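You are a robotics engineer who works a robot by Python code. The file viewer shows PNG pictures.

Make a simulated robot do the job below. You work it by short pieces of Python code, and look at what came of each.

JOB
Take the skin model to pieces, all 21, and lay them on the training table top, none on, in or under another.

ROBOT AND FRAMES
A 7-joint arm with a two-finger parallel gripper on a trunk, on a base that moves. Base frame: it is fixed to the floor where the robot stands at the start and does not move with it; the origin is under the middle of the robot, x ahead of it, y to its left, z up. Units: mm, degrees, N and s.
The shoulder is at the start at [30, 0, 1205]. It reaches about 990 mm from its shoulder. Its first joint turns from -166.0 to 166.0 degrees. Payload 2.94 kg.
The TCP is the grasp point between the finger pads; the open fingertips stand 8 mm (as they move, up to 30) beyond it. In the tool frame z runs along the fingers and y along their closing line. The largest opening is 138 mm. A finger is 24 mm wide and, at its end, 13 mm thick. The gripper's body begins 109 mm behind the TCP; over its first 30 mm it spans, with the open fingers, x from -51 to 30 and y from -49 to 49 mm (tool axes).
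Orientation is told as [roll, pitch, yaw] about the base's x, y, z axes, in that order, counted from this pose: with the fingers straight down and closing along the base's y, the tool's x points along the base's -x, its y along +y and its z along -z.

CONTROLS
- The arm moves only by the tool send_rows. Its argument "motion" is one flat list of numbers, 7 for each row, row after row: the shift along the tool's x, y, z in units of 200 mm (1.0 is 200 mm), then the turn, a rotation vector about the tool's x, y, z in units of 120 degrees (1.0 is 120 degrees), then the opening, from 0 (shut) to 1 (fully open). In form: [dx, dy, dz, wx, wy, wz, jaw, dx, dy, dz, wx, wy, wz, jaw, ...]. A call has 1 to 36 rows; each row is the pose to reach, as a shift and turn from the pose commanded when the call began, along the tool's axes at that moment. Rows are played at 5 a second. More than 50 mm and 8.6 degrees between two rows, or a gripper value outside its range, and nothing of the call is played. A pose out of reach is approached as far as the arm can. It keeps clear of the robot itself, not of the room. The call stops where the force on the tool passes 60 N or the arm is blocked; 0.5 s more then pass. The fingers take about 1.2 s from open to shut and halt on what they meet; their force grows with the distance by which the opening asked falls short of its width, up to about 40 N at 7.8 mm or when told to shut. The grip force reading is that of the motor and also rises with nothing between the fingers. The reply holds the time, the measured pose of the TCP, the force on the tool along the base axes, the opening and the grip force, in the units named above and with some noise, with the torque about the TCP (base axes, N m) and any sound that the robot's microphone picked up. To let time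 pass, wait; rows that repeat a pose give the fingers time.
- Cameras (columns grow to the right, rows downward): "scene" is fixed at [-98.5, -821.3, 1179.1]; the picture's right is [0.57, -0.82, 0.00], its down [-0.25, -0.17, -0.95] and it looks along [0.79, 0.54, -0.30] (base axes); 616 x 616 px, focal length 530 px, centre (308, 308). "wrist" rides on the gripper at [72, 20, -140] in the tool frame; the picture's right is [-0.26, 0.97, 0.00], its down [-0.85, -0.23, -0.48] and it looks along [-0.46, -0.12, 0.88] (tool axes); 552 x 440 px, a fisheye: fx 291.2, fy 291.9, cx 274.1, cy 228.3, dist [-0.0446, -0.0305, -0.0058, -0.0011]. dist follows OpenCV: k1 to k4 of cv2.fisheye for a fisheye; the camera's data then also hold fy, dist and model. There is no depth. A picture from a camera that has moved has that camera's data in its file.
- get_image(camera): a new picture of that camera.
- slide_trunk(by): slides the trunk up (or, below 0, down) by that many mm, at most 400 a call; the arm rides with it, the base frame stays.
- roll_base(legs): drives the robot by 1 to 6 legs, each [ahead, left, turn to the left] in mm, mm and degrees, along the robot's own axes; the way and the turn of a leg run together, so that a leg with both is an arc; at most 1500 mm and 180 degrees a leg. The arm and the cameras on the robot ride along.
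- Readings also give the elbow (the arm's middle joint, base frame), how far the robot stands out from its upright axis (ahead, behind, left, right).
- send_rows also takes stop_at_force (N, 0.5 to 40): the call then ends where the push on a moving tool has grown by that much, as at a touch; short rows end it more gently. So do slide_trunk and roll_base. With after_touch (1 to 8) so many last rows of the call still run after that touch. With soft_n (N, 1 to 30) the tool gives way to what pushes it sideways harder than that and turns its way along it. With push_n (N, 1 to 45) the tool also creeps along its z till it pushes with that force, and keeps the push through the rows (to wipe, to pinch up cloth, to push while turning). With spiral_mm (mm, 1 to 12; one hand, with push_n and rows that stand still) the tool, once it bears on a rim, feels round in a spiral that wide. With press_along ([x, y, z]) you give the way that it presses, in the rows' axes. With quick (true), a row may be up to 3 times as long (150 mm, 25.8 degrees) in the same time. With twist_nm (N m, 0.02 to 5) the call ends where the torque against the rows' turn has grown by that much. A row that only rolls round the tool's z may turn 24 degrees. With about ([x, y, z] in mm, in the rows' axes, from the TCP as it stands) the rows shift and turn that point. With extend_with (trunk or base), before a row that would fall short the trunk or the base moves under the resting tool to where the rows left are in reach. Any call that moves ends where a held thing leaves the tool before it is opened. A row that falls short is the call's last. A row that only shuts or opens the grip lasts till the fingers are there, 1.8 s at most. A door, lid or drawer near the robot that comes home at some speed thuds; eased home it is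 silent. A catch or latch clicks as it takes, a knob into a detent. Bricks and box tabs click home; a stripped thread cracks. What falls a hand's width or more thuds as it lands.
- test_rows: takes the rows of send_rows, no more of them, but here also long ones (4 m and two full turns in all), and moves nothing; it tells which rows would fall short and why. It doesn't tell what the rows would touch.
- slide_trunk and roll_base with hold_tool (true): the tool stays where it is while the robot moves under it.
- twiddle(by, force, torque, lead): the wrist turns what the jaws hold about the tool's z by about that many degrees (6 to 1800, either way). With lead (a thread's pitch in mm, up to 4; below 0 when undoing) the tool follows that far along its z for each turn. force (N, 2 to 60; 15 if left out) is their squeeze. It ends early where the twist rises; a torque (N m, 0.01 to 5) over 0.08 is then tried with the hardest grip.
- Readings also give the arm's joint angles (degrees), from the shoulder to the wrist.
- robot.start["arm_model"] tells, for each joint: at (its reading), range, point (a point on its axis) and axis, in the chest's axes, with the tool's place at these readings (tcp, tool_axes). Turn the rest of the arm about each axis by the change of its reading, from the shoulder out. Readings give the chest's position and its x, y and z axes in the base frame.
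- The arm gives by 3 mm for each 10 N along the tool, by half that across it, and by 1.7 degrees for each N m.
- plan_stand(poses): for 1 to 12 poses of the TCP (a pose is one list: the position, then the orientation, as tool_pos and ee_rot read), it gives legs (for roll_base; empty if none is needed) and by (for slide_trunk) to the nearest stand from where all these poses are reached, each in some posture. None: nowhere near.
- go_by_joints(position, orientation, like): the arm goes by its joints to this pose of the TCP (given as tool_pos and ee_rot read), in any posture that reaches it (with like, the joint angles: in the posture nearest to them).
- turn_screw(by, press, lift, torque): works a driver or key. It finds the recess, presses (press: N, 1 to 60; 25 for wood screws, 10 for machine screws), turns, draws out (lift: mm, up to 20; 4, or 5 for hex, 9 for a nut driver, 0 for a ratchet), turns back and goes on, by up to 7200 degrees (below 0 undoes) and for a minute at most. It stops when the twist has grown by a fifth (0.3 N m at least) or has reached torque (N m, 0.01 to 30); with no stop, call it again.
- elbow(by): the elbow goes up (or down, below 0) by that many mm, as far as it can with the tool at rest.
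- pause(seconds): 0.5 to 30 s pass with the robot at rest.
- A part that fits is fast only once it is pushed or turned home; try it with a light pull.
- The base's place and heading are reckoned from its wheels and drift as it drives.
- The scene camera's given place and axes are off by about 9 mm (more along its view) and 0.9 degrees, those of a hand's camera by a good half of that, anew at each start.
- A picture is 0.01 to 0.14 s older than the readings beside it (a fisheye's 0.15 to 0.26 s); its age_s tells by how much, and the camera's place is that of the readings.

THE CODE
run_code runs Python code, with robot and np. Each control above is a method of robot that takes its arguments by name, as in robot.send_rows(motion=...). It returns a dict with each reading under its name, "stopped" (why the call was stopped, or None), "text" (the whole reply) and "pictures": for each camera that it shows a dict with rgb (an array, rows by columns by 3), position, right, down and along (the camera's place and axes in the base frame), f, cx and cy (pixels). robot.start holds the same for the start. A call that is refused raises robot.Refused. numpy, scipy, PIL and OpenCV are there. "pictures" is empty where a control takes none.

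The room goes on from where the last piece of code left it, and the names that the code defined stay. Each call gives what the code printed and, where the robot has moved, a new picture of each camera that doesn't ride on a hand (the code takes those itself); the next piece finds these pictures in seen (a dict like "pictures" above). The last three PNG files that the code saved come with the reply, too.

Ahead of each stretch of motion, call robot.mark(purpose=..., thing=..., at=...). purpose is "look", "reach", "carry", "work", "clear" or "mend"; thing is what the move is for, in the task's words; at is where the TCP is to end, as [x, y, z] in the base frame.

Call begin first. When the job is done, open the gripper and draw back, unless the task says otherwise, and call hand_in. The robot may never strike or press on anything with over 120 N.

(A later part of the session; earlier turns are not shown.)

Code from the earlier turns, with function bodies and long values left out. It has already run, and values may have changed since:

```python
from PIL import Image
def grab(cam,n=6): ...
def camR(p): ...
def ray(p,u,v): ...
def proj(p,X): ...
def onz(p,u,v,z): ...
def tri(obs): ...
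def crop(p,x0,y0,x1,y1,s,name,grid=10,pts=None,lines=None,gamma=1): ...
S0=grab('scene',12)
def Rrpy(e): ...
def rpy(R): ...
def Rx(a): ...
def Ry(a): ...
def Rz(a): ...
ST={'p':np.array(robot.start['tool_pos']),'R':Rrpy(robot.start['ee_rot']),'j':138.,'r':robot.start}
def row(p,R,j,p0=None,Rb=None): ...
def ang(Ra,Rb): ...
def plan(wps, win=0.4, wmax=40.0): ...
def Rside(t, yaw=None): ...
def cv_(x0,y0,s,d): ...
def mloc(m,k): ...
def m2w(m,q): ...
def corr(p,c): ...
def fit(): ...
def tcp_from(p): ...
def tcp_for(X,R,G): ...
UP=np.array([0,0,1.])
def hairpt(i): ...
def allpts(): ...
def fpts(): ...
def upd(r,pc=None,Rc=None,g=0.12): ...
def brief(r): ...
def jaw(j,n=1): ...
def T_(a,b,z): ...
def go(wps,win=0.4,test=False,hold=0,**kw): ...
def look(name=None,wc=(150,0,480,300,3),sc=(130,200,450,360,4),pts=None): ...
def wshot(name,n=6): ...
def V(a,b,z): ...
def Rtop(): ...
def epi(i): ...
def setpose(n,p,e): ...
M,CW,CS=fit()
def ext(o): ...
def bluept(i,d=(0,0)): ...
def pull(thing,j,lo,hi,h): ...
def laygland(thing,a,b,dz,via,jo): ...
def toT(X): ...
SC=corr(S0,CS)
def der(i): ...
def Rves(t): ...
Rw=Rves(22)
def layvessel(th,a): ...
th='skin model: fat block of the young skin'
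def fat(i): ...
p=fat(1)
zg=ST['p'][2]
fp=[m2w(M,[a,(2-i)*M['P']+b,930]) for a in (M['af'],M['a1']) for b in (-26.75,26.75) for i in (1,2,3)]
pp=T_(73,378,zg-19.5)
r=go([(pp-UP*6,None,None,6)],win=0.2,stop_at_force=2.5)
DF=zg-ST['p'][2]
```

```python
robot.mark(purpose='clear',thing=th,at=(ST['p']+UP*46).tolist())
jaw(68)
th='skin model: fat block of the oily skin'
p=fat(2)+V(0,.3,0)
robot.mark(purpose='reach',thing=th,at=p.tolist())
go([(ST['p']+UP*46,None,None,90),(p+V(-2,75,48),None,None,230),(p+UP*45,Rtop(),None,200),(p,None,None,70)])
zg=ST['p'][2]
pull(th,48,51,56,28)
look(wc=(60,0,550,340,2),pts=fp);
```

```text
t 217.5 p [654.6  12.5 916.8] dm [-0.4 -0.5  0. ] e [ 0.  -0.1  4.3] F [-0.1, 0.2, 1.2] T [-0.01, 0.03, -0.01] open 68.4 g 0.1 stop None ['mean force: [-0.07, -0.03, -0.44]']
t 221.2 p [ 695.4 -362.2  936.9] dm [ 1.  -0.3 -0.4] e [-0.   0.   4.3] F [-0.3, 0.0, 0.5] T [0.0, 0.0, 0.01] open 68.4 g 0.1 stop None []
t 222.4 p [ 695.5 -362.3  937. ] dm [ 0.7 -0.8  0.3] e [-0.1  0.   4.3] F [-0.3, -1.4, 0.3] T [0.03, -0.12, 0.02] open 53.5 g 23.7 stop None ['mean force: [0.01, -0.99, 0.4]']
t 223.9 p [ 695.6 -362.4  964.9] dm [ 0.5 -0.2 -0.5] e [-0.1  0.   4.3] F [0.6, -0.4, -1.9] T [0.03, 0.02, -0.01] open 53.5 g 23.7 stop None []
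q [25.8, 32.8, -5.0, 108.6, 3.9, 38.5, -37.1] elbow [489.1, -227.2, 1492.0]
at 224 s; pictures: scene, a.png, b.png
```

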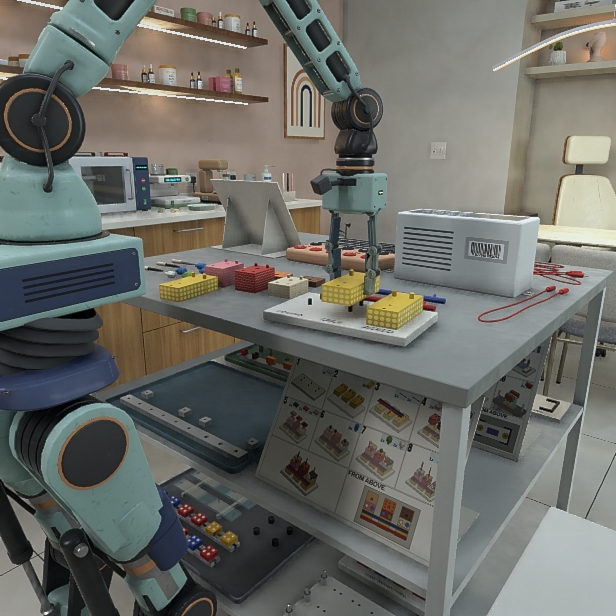

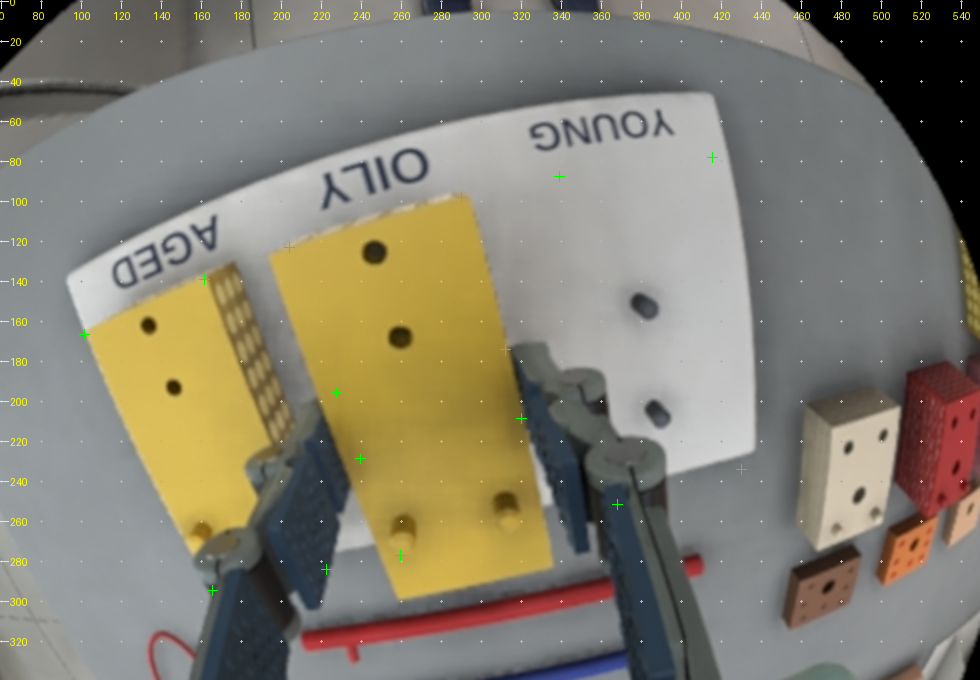

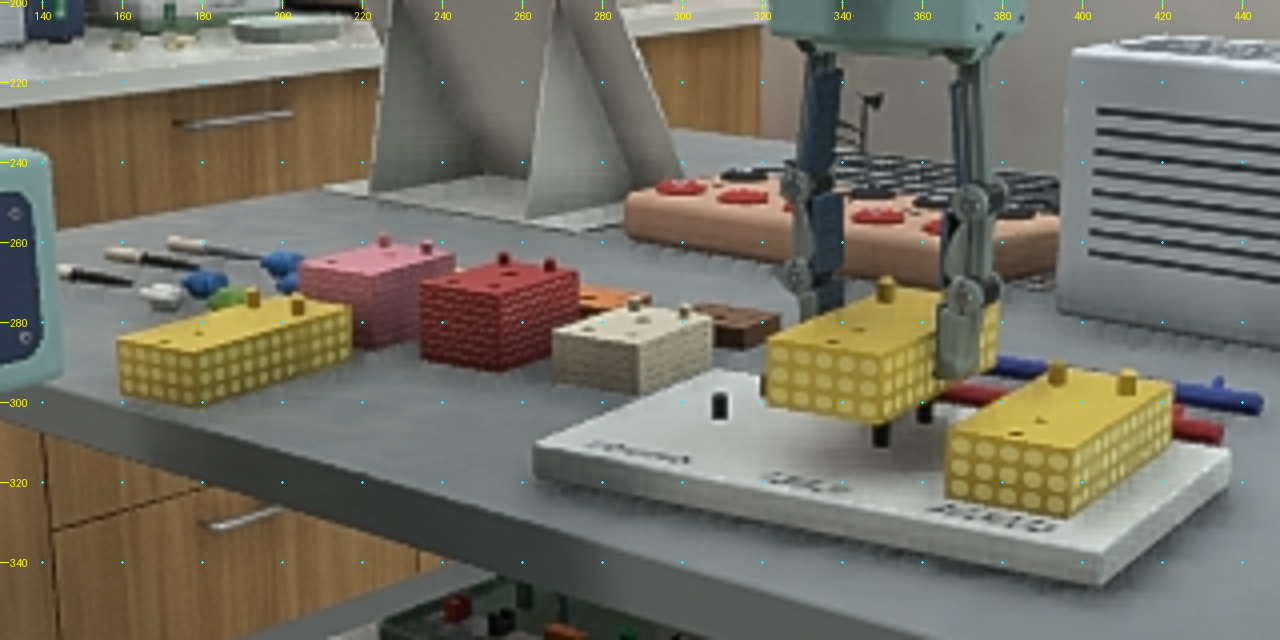

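```python
pp=T_(70,290,zg-DF+.5)
robot.mark(purpose='carry',thing=th,at=pp.tolist())
go([(ST['p']+V(-12,140,2),None,None,220),(pp+UP*34,None,None,200),(pp+UP*6,None,None,80),(pp,None,None,18)])
robot.mark(purpose='clear',thing=th,at=(ST['p']+UP*46).tolist())
jaw(68)
th='skin model: fat block of the aged skin'
p=fat(3)+V(-.8,-.7,0)
robot.mark(purpose='reach',thing=th,at=p.tolist())
go([(ST['p']+UP*46,None,None,90),(p+V(-2,75,48),None,None,230),(p+UP*45,Rtop(),None,200),(p,None,None,70)])
zg=ST['p'][2]
pull(th,48,51,56,28)
look(wc=(60,0,550,340,2),pts=fp);
```

```text
t 226.9 p [658.4 -75.5 917.4] dm [-0.9 -0.5  0.3] e [-0.1  0.   4.3] F [-0.3, 0.5, -2.1] T [0.01, -0.01, 0.0] open 53.5 g 23.7 stop None []
t 227.7 p [658.3 -75.6 917.4] dm [-0.9 -0.9  0.3] e [-0.1  0.1  4.3] F [-0.2, 0.9, -0.5] T [-0.02, 0.01, 0.01] open 68.3 g 0.0 stop None ['mean force: [-0.03, -0.1, -0.44]']
t 231.5 p [ 700.9 -446.4  937.2] dm [1.4 0.5 1.3] e [-0.  -0.   4.3] F [-0.2, 0.4, 0.3] T [-0.06, 0.0, -0.02] open 68.3 g 0.0 stop None []
t 232.7 p [ 700.9 -446.4  937.2] dm [0.5 0.7 0.1] e [-0.  -0.   4.3] F [1.1, -2.5, -0.8] T [0.02, 0.0, -0.04] open 54.1 g 23.1 stop None ['mean force: [0.5, -1.39, -0.12]']
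t 234.2 p [ 700.9 -446.4  965.4] dm [ 0.1 -0.7  1.2] e [-0.   0.   4.3] F [-0.6, -0.2, -2.3] T [0.01, 0.03, -0.01] open 54.1 g 23.7 stop None []
q [32.9, 38.7, -6.6, 97.1, 5.7, 44.3, -46.2] elbow [498.6, -268.1, 1464.7]
at 234 s; pictures: scene, a.png, b.png
```

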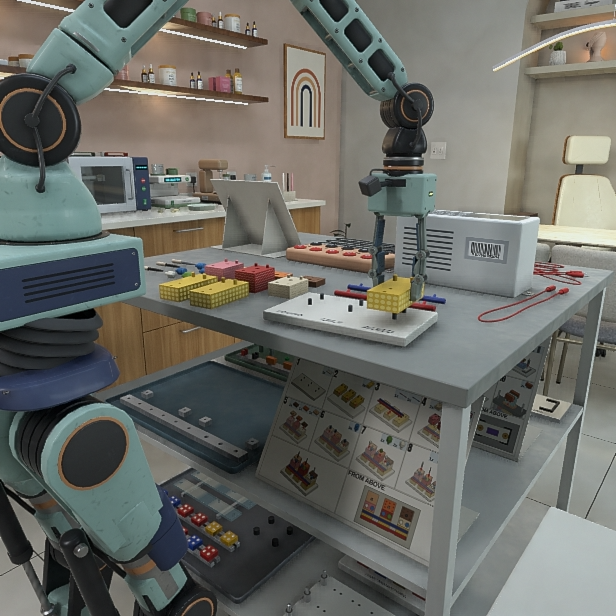

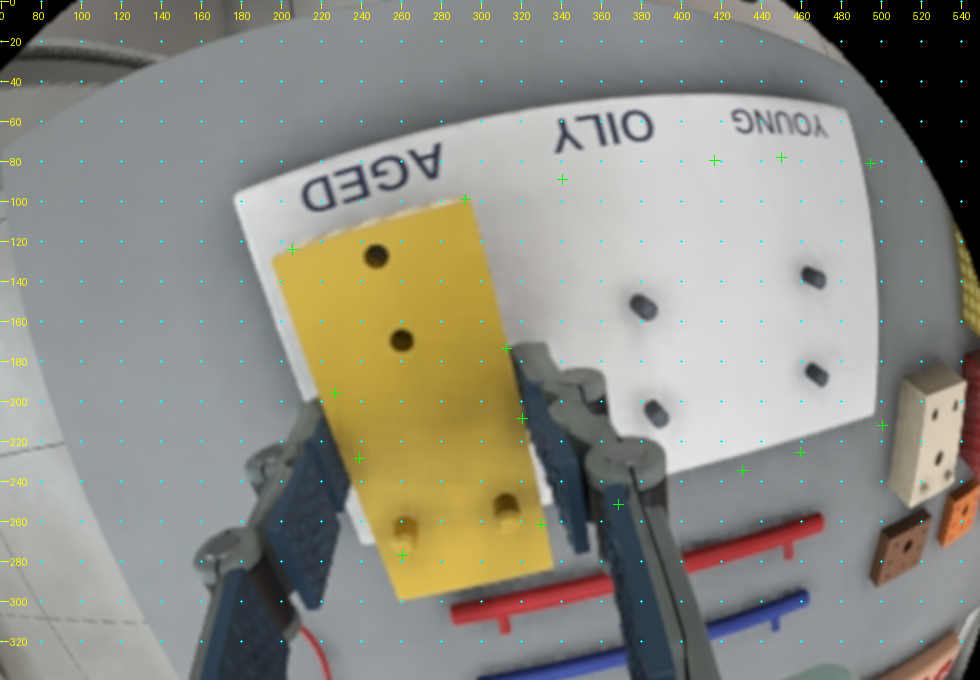

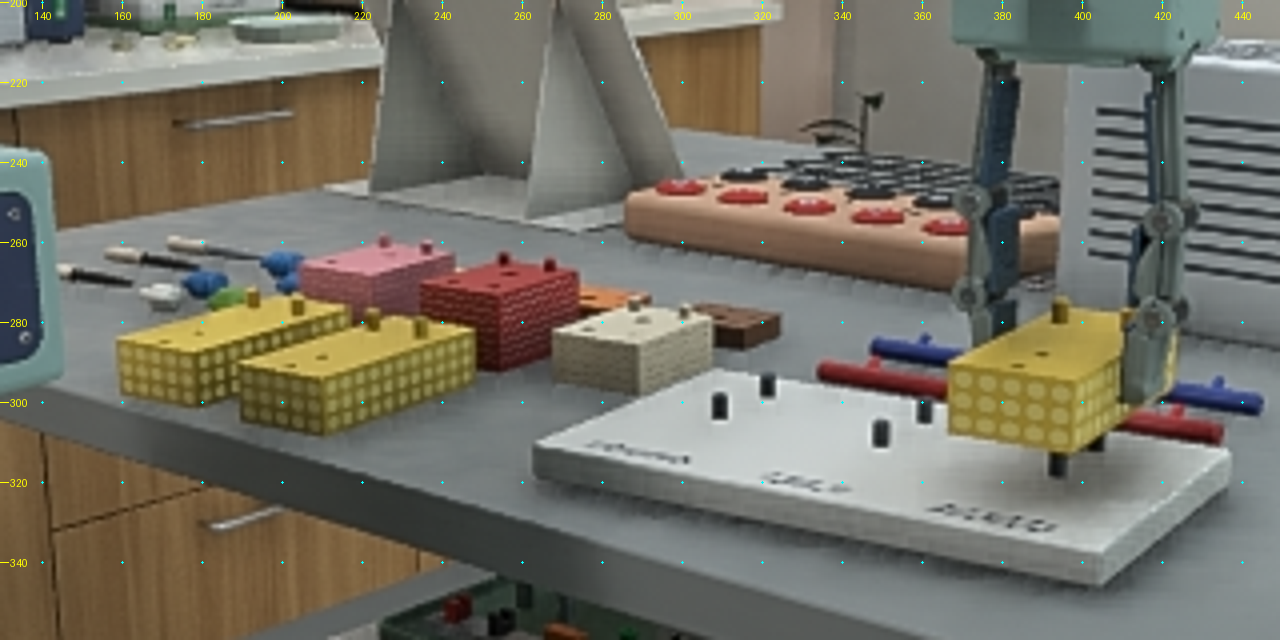

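```python
pp=T_(68,202,zg-DF+.3)
robot.mark(purpose='carry',thing=th,at=pp.tolist())
go([(ST['p']+V(-13,235,2),None,None,220),(pp+UP*42,None,None,170),(pp+UP*6,None,None,80),(pp,None,None,18)])
pe=T_(130,270,1180)
robot.mark(purpose='clear',thing=th,at=pe.tolist())
jaw(68)
go([(ST['p']+UP*55,None,None,90),(pe,None,138,220)])
W=wshot('end'); crop(W,60,60,500,380,3,'a.png',grid=0)
S=grab('scene'); crop(S,130,170,616,400,3,'b.png',grid=0)
d=np.abs(S['rgb'].astype(int)-S0['rgb'].astype(int)).max(2); Image.fromarray(np.clip(d*3,0,255).astype(np.uint8)).resize((924,924)).save('c.png')
```

```text
t 237.1 p [ 663.4 -163.2  917.4] dm [-0.3  0.8  0.3] e [-0.  -0.   4.3] F [-0.4, 0.0, 0.7] T [-0.02, -0.1, 0.0] open 54.1 g 23.9 stop None []
t 237.9 p [ 663.4 -163.1  917.5] dm [-0.2  0.5  0.3] e [-0.  -0.   4.3] F [0.9, 0.2, -0.2] T [0.03, -0.04, 0.01] open 68.3 g 0.0 stop None ['mean force: [-0.1, 0.28, 0.06]']
t 240.6 p [ 720.   -90.6 1180.1] dm [ 0.6 -0.   0.5] e [-0.   0.   4.4] F [0.3, -0.3, 0.0] T [0.01, 0.0, 0.02] open 137.5 g 0.1 stop None []
at 241 s; pictures: scene, a.png, b.png, c.png
```

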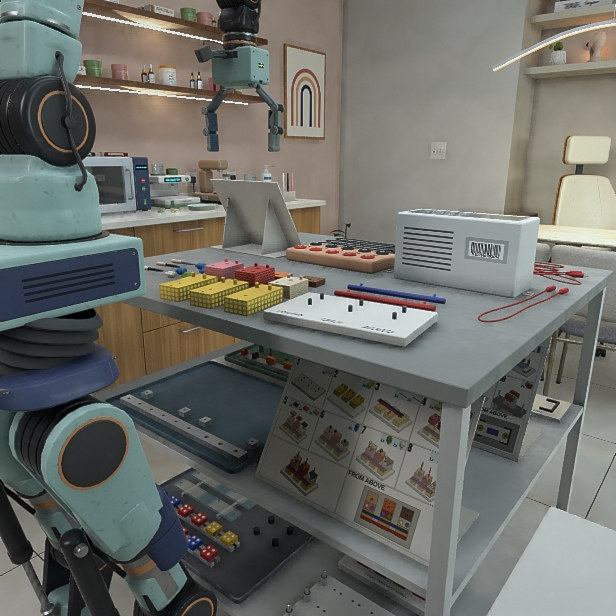

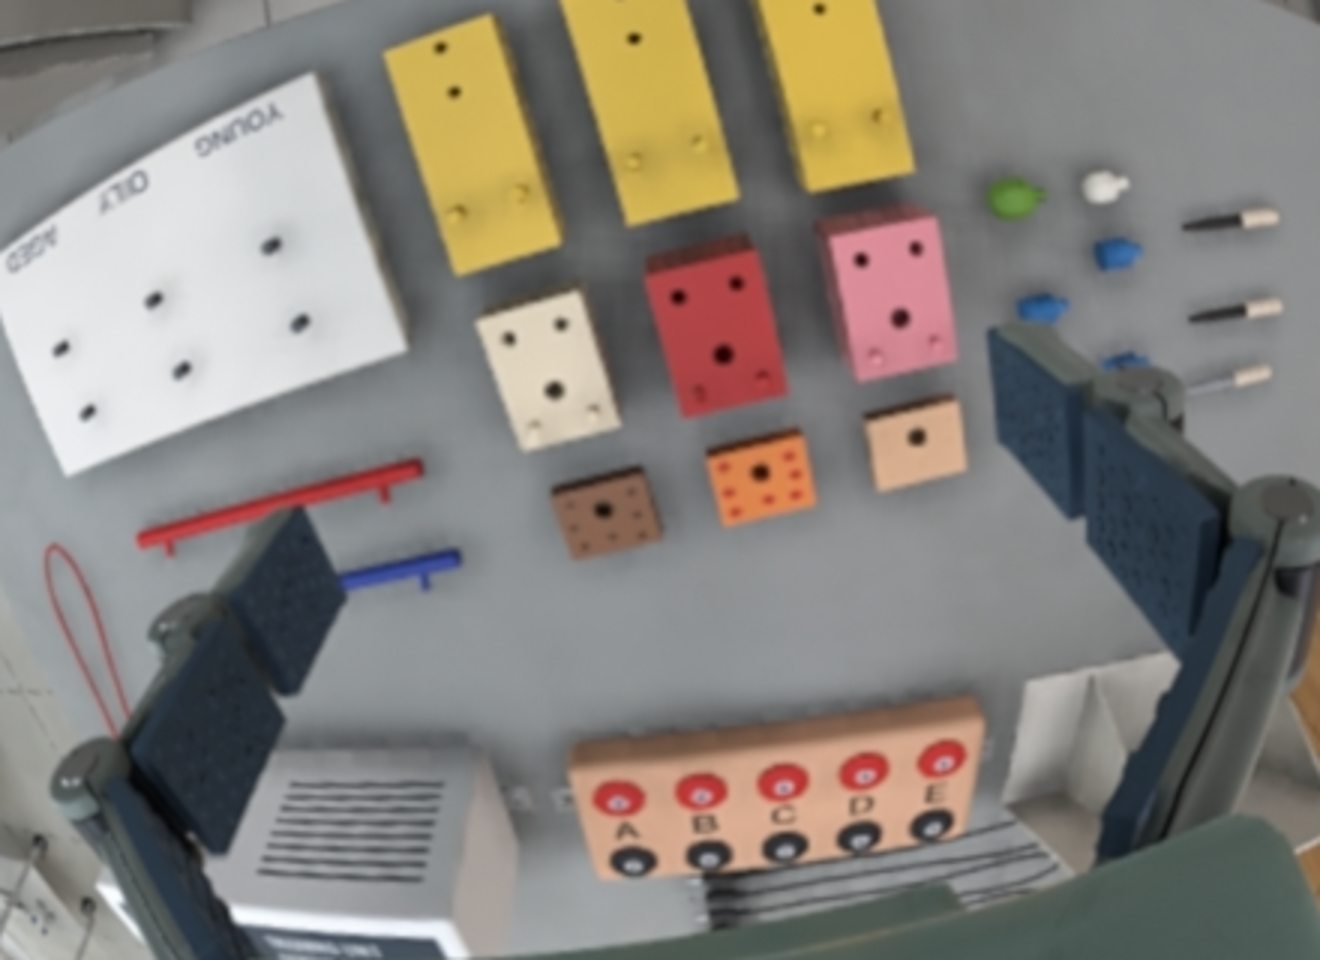

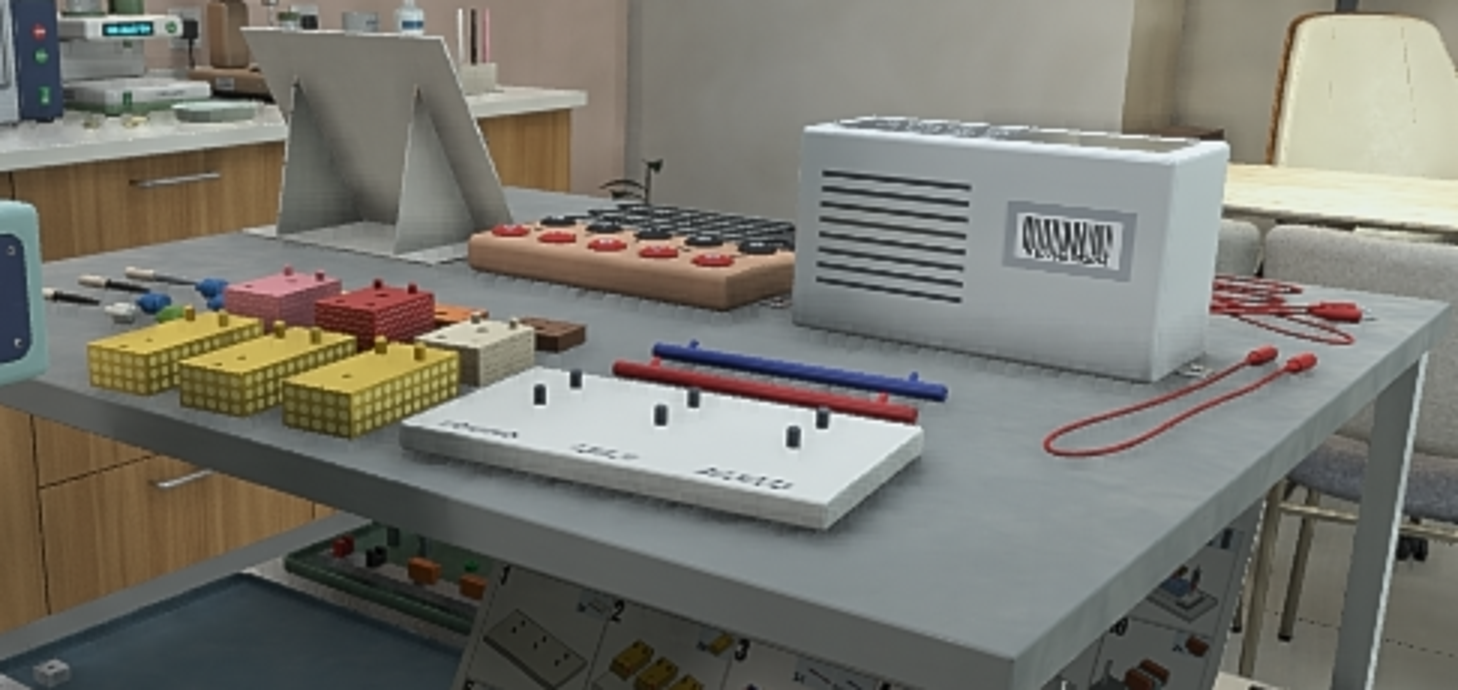

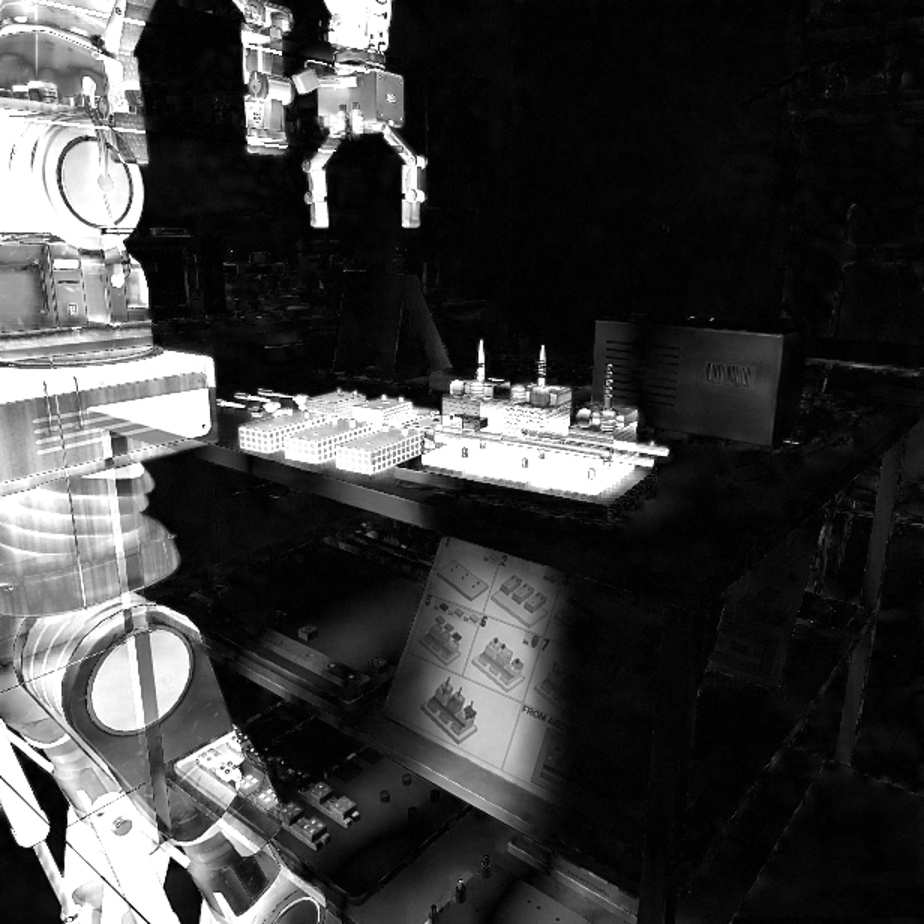

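Request:
hand_in()

```text
Handed in.
```

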